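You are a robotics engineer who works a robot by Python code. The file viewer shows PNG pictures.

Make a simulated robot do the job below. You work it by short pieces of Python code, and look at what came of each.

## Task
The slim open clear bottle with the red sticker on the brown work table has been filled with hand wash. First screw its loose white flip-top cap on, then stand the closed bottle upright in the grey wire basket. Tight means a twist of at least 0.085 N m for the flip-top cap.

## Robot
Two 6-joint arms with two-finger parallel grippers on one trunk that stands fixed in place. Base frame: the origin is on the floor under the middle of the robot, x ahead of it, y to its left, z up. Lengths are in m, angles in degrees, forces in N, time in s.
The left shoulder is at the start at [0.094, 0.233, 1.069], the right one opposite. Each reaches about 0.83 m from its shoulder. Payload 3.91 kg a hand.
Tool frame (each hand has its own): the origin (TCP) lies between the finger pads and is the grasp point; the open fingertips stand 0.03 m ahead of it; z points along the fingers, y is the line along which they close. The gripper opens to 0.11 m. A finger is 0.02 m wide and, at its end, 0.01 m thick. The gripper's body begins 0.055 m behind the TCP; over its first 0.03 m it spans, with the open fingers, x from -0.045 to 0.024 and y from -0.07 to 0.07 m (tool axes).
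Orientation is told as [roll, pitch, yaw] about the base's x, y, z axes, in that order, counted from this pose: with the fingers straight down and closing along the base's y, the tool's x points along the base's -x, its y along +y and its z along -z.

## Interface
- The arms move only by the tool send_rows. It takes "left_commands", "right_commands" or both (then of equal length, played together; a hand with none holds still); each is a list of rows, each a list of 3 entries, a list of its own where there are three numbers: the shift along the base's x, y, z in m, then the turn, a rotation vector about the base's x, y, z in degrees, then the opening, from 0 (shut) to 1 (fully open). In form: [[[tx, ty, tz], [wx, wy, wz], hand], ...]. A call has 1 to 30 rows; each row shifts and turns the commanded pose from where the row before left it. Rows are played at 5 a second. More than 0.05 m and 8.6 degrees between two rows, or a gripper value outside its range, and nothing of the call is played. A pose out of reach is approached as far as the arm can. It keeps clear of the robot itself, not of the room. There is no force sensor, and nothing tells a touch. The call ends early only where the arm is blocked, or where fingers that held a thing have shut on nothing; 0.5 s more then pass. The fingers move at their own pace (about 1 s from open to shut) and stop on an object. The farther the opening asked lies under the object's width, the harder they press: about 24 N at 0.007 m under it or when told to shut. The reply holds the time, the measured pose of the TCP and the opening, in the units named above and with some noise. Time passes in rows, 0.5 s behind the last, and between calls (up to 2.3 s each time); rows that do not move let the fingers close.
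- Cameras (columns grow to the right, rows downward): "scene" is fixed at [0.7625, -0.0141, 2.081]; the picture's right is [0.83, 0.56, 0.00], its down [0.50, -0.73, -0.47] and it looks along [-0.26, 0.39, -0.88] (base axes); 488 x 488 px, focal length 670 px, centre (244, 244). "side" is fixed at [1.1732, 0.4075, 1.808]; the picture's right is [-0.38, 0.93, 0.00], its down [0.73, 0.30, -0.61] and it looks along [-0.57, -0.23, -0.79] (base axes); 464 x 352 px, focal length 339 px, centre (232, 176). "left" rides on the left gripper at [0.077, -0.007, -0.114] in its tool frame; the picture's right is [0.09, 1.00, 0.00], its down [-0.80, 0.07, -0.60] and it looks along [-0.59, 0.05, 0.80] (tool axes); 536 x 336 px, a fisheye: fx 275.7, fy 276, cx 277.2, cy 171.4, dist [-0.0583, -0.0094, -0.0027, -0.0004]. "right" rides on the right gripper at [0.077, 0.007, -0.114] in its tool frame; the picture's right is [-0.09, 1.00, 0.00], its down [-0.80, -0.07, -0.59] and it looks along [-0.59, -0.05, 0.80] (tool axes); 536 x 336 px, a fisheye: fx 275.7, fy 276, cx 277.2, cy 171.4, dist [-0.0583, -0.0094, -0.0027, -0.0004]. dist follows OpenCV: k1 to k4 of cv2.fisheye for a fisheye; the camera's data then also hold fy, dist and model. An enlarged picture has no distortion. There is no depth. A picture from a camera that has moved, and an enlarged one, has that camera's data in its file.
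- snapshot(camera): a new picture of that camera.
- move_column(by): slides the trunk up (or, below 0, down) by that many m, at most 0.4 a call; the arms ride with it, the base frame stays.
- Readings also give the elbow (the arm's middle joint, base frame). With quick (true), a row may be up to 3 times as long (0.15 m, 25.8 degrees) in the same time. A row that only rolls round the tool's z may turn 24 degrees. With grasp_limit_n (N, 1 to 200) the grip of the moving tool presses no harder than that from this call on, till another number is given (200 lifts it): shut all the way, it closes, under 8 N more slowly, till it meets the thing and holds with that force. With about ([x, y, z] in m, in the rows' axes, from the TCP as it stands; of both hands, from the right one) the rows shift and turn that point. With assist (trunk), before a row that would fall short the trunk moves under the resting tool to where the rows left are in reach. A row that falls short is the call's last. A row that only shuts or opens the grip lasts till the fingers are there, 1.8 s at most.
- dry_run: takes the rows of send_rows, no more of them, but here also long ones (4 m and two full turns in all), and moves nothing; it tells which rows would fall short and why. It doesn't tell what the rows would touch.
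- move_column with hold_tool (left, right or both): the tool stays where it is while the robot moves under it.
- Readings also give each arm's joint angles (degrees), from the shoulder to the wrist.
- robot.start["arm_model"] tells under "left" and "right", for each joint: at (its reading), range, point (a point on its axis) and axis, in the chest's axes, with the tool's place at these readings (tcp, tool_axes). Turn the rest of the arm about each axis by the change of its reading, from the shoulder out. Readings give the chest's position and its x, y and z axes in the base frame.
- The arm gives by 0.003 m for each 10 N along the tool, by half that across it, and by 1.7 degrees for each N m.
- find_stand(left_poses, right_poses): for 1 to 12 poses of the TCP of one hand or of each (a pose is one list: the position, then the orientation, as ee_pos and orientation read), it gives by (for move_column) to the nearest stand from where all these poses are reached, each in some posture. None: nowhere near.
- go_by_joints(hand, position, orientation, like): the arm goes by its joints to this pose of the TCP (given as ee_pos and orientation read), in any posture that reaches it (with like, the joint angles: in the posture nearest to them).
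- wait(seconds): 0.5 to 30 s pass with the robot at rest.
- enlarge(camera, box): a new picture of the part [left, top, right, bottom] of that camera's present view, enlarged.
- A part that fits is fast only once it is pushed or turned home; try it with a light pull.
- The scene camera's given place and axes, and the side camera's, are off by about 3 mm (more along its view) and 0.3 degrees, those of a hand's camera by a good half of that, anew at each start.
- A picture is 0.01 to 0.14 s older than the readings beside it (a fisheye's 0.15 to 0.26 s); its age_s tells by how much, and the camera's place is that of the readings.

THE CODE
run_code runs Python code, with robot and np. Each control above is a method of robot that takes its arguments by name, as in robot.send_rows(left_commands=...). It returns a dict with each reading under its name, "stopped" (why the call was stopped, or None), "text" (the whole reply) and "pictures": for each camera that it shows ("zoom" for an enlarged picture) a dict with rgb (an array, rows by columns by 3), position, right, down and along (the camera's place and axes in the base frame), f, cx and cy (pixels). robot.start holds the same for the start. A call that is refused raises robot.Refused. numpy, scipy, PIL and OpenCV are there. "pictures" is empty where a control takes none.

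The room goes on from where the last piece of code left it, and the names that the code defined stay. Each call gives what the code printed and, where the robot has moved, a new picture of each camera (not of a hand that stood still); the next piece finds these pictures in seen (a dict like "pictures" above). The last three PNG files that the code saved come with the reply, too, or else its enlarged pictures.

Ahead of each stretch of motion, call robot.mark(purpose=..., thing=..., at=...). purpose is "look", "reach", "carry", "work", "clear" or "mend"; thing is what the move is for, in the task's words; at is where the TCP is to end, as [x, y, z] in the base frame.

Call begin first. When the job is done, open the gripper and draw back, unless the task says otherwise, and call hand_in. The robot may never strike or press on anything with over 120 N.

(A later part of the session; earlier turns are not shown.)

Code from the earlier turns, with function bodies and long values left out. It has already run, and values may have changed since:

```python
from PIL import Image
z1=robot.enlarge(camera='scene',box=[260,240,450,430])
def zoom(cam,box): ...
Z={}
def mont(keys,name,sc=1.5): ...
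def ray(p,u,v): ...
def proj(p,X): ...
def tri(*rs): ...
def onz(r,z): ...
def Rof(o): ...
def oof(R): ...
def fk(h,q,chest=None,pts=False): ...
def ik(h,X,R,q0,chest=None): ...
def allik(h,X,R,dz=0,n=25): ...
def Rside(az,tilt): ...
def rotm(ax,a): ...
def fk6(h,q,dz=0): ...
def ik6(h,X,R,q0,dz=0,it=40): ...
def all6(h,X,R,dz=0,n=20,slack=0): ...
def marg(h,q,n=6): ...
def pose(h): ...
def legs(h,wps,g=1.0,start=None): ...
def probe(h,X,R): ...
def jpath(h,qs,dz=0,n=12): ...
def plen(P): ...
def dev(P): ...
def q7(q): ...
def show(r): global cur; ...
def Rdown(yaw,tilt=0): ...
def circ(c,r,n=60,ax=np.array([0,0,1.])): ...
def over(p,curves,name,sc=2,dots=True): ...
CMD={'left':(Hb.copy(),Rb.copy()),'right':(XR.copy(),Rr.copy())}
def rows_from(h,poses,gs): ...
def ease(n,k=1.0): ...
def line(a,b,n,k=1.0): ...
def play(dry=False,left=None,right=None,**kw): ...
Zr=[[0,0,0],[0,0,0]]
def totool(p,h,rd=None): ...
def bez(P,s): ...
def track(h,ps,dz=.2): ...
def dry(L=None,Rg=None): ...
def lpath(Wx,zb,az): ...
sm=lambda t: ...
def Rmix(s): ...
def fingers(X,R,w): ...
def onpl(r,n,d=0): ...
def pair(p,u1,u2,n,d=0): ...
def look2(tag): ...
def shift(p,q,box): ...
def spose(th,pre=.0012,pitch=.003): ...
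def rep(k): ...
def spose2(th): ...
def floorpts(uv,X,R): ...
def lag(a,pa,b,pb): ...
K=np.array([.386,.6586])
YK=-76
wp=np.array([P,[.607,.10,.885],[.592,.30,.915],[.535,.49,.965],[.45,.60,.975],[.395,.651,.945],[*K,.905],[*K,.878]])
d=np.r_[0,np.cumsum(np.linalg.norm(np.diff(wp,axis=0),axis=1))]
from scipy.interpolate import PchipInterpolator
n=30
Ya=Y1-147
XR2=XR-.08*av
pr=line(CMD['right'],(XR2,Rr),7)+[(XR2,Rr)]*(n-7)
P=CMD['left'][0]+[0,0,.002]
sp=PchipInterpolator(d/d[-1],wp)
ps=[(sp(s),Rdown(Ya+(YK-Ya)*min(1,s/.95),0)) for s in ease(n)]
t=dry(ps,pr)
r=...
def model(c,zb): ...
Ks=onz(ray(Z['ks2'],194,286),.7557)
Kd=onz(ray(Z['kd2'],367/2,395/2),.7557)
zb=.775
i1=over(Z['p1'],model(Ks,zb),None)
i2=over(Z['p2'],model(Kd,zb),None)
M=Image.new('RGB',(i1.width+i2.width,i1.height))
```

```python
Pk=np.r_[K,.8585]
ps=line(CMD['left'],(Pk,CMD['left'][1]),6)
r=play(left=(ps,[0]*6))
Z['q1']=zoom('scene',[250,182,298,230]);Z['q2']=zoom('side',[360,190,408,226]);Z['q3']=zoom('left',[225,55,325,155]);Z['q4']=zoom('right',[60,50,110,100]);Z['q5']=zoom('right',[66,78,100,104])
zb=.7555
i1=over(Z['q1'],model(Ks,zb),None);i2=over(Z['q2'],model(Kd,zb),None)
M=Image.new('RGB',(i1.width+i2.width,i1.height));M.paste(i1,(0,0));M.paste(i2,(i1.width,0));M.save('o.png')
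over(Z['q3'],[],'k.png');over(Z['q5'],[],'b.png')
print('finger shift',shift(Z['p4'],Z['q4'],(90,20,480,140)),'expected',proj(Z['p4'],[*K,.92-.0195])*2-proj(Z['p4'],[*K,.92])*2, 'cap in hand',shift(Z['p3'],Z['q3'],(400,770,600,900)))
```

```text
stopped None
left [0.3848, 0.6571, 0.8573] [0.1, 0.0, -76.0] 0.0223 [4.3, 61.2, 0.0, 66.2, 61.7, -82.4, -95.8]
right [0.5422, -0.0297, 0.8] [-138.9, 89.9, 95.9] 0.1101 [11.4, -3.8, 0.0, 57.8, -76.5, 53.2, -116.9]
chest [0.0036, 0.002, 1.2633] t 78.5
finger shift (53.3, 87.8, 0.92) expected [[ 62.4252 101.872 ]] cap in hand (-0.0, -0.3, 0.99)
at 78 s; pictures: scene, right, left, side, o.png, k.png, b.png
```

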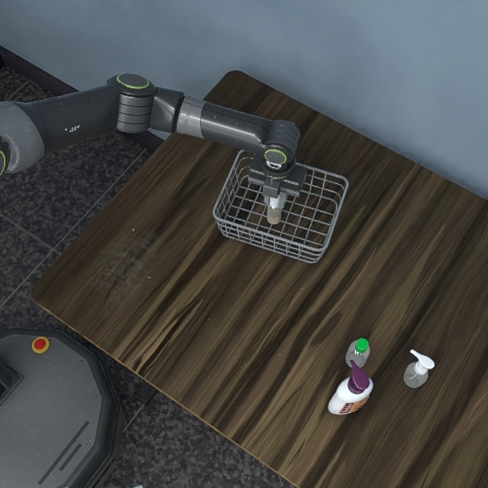

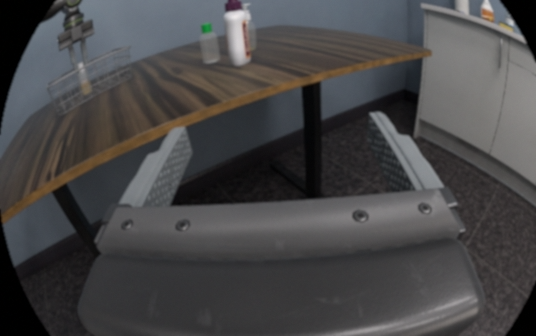

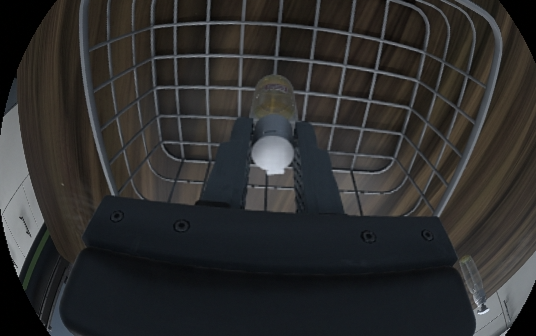

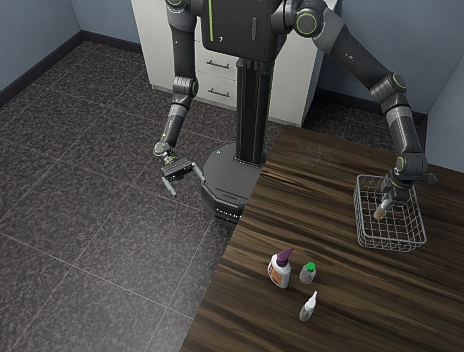

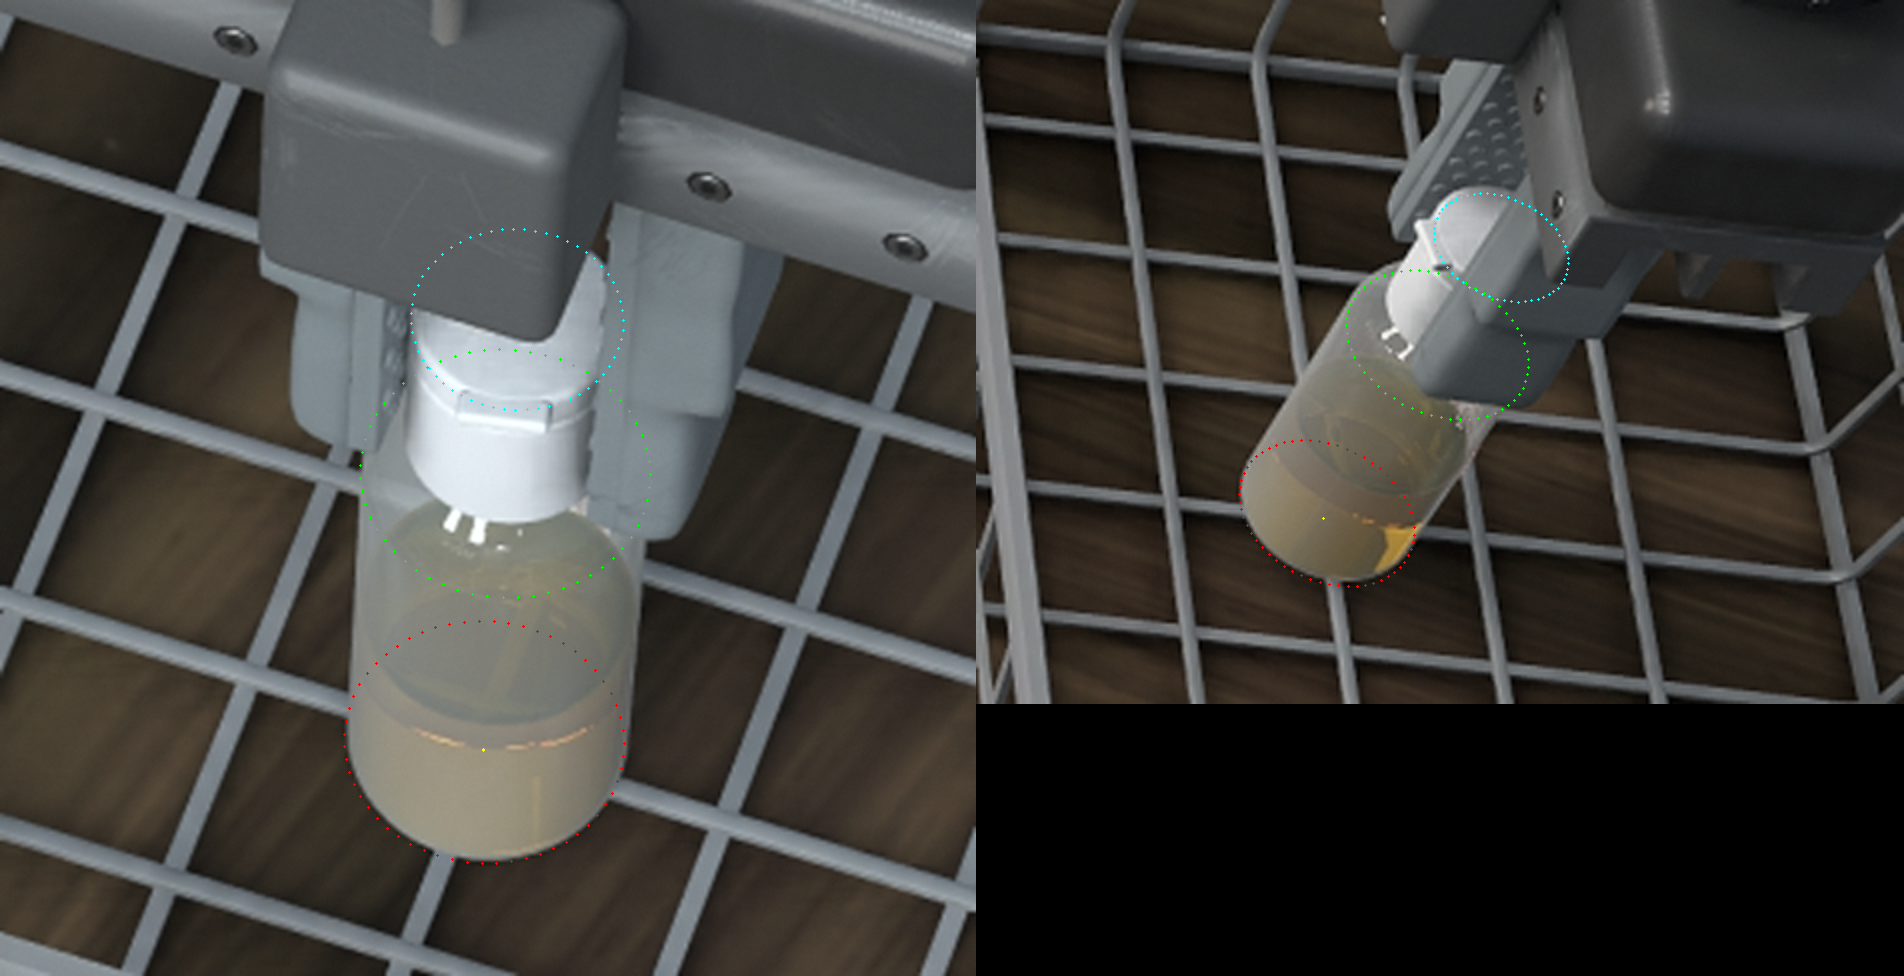

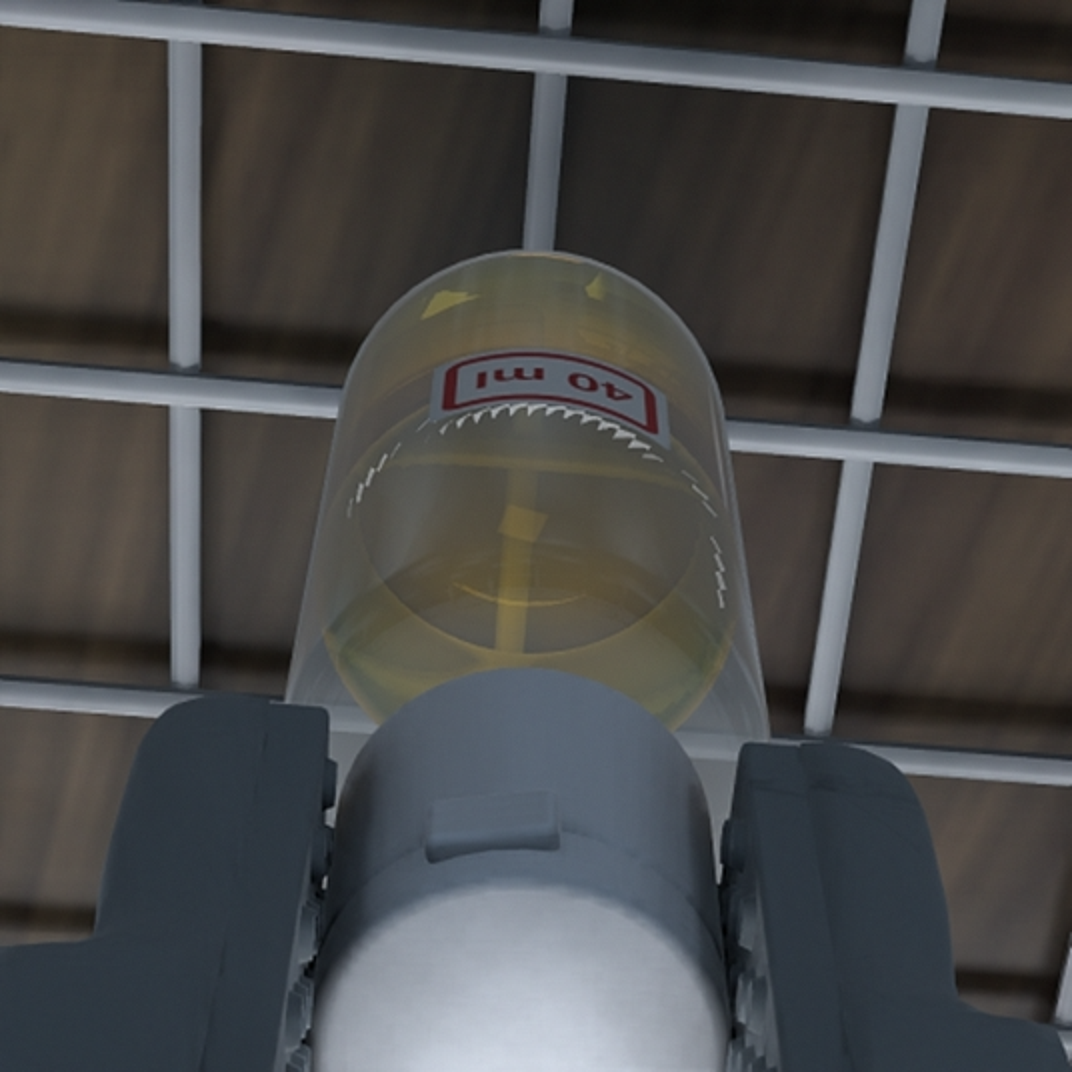

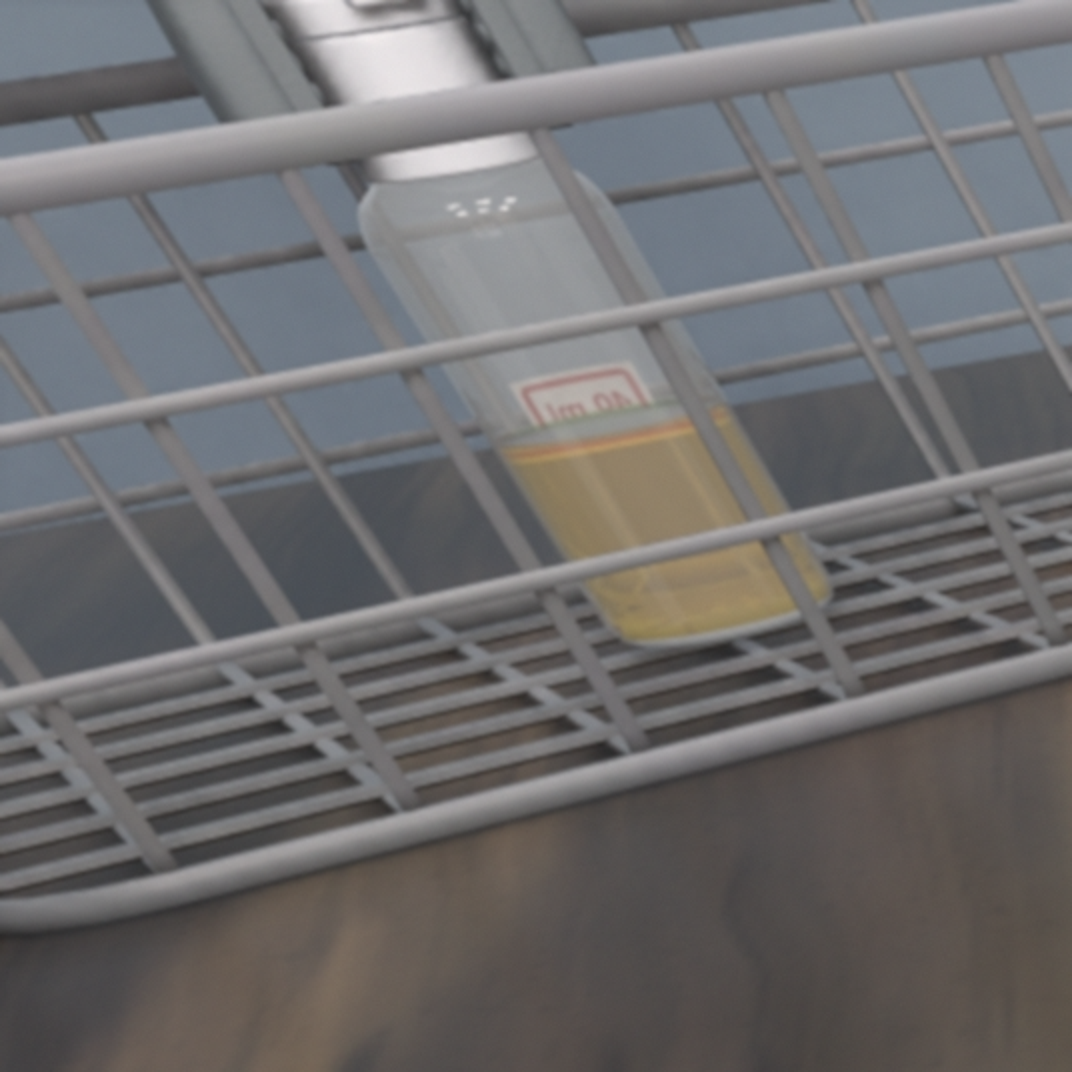

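```python
Pup=np.r_[K+[.0,-.02],.985]
robot.mark(purpose='clear',thing='closed bottle in the grey wire basket',at=Pup.tolist())
r=robot.send_rows(left_commands=[Zr+[0.45]]);show(r)
Z['u1']=zoom('scene',[250,182,298,230]);Z['u2']=zoom('side',[360,190,408,226]);Z['u3']=zoom('left',[225,55,325,155])
i1=over(Z['u1'],model(Ks,zb),None);i2=over(Z['u2'],model(Kd,zb),None)
M=Image.new('RGB',(i1.width+i2.width,i1.height));M.paste(i1,(0,0));M.paste(i2,(i1.width,0));M.save('o.png')
mont(['q3','u3'],'k.png')
```

```text
stopped None
left [0.3865, 0.6575, 0.8563] [0.0, 0.0, -76.0] 0.0493 [4.4, 61.1, 0.0, 66.1, 61.7, -82.5, -95.8]
right [0.5422, -0.0296, 0.7999] [-137.0, 89.8, 97.6] 0.1101 [11.4, -3.8, 0.0, 57.8, -76.5, 53.2, -116.9]
chest [0.0037, 0.0021, 1.2632] t 79.2
at 79 s; pictures: scene, left, side, o.png, k.png
```

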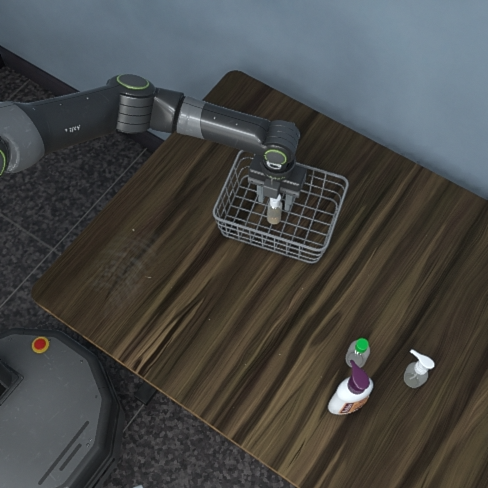

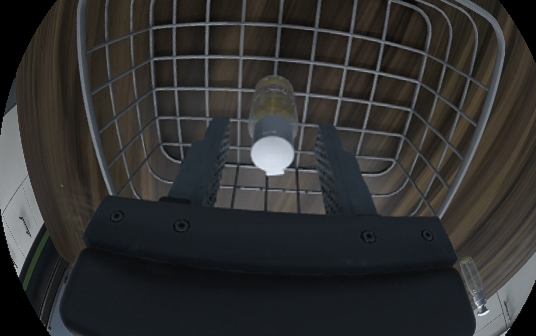

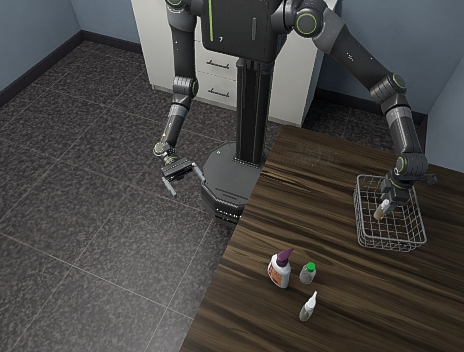

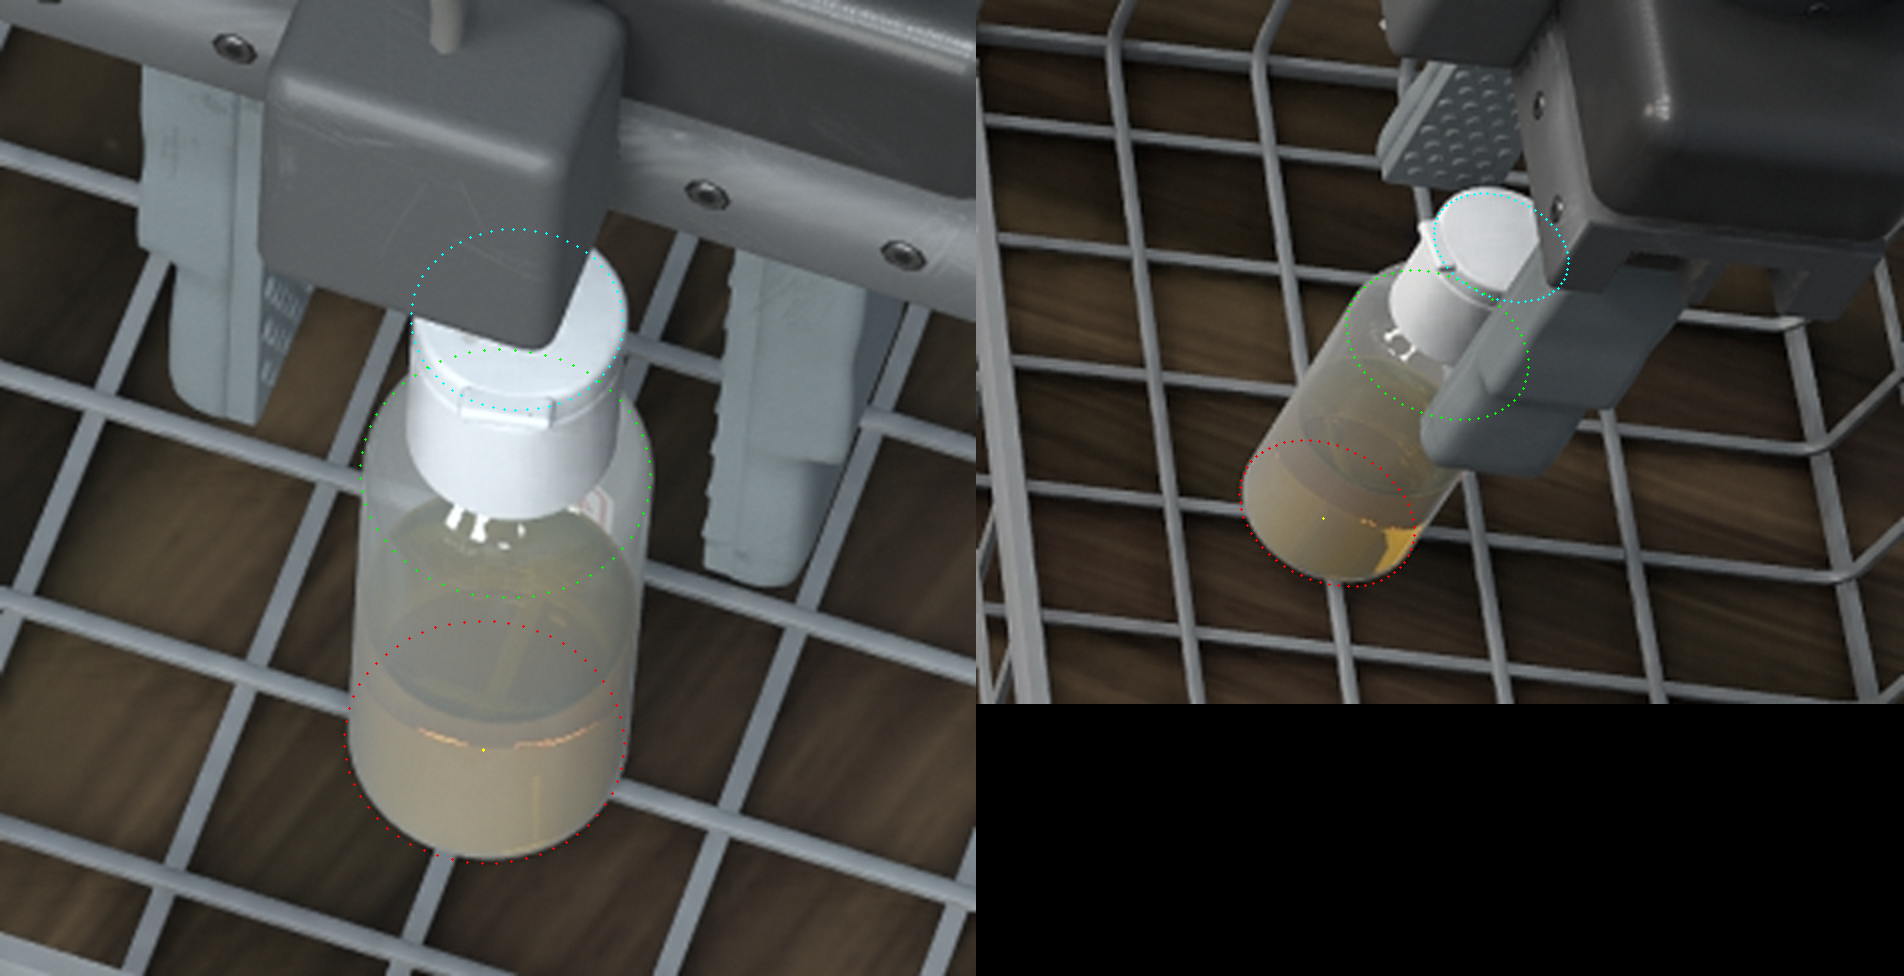

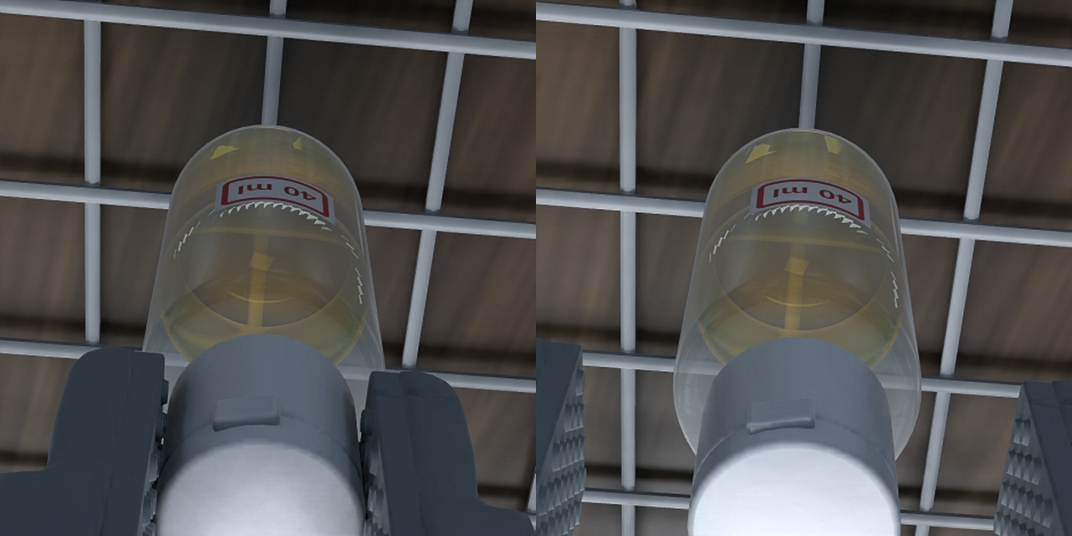

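```python
Pup=np.r_[K,1.01]
robot.mark(purpose='clear',thing='closed bottle in the grey wire basket',at=Pup.tolist())
ps=line(CMD['left'],(Pup,CMD['left'][1]),9)
t=dry(ps);print(t)
if 'every row' in t:
    r=play(left=(ps,[.45,.45,.6,.8]+[1]*5))
Z['v1']=zoom('scene',[250,182,298,230]);Z['v2']=zoom('side',[360,190,408,226]);Z['v3']=zoom('right',[60,55,110,105])
i1=over(Z['v1'],model(Ks,zb),None);i2=over(Z['v2'],model(Kd,zb),None)
M=Image.new('RGB',(i1.width+i2.width,i1.height));M.paste(i1,(0,0));M.paste(i2,(i1.width,0));M.save('o.png')
Z['e0']=z1['pictures']['zoom'];Z['e1']=zoom('scene',[260,240,450,430]);mont(['e0','e1','v3'],'k.png')
```

```text
every row is in reach
stopped None
left [0.3883, 0.6581, 1.0063] [-0.1, 0.0, -75.8] 0.1096 [1.2, 80.9, 0.0, 78.7, 80.6, -89.2, -86.8]
right [0.5423, -0.0297, 0.7999] [-138.8, 89.9, 96.0] 0.1101 [11.4, -3.8, 0.0, 57.8, -76.5, 53.2, -116.9]
chest [0.0036, 0.0022, 1.2632] t 81.5
at 81 s; pictures: scene, left, side, o.png, k.png
```

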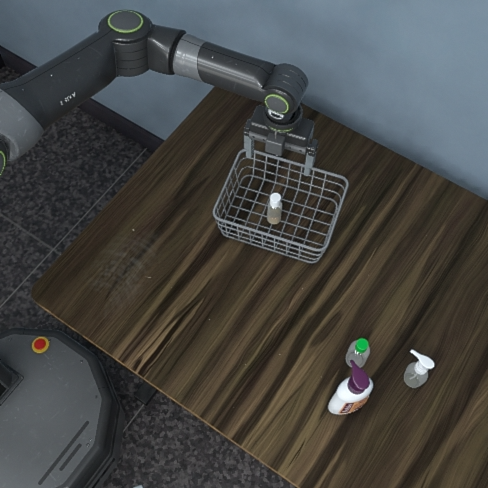

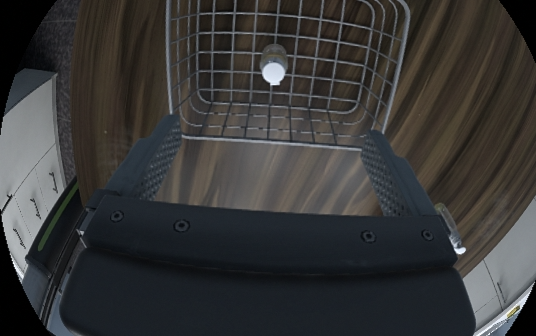

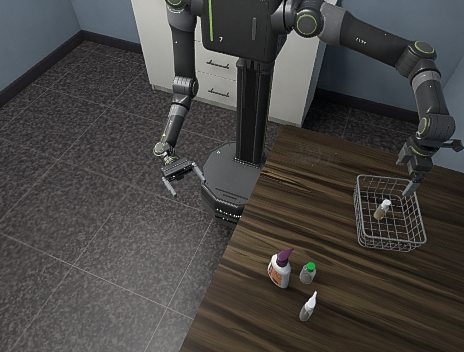

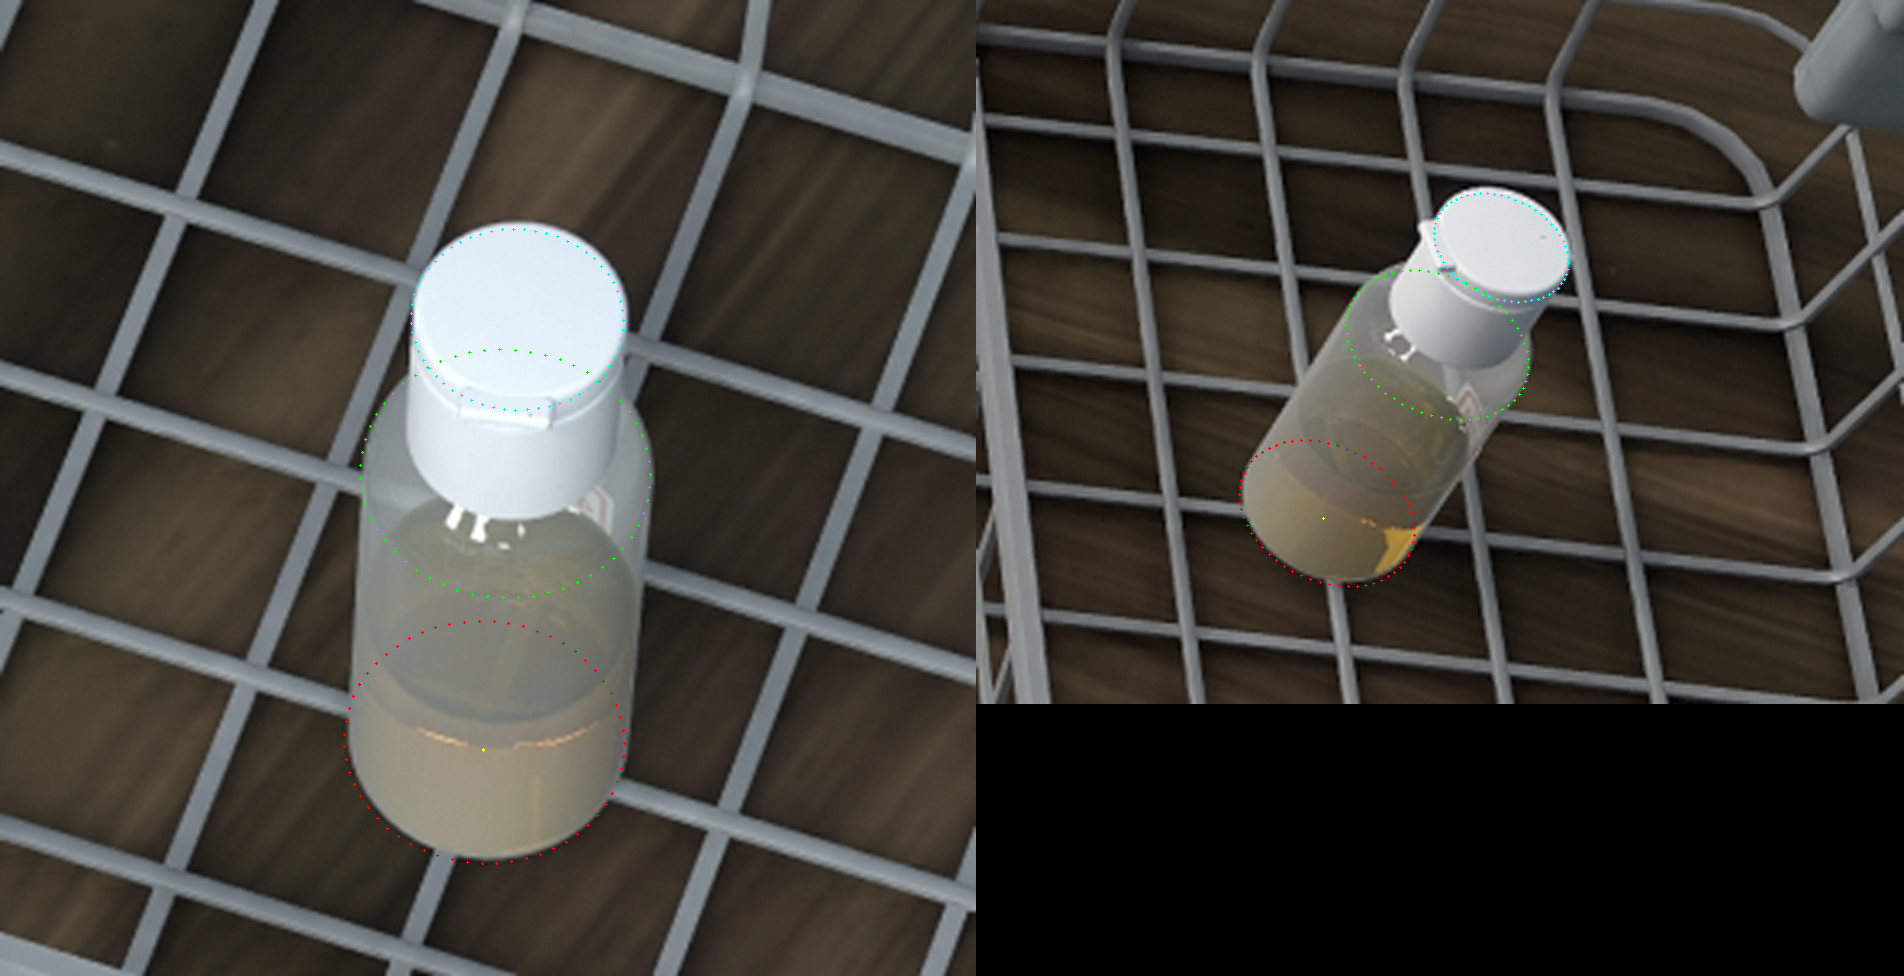

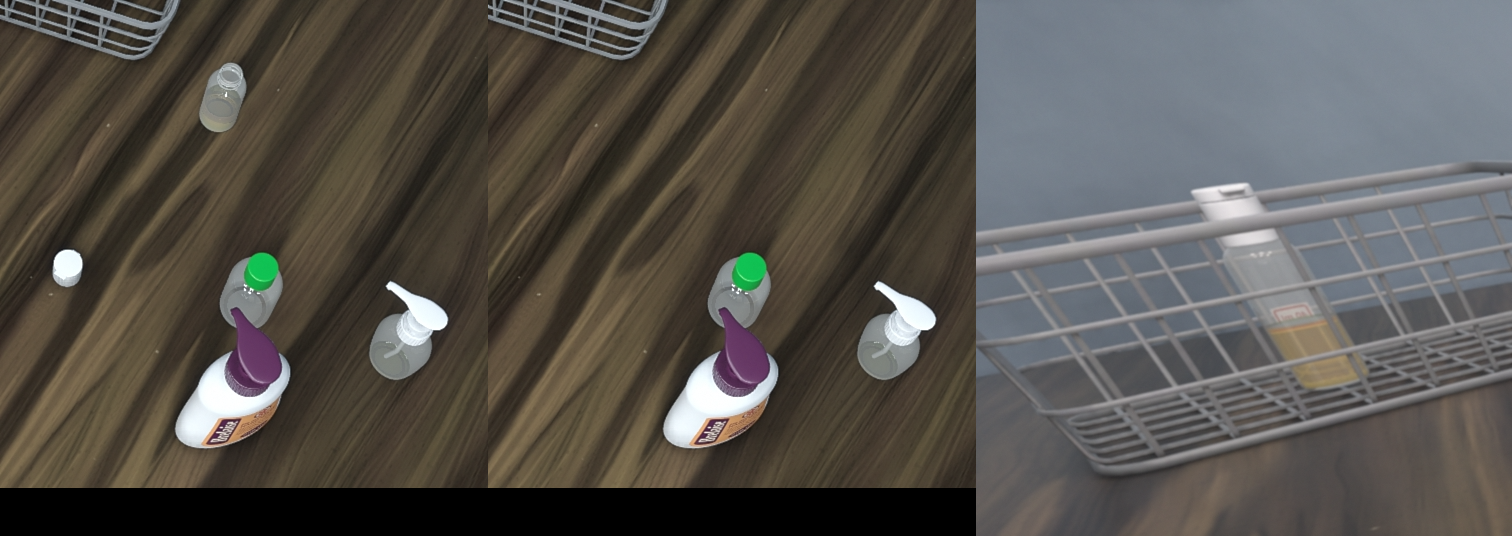

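Request:
hand_in()

```text
Handed in.
```

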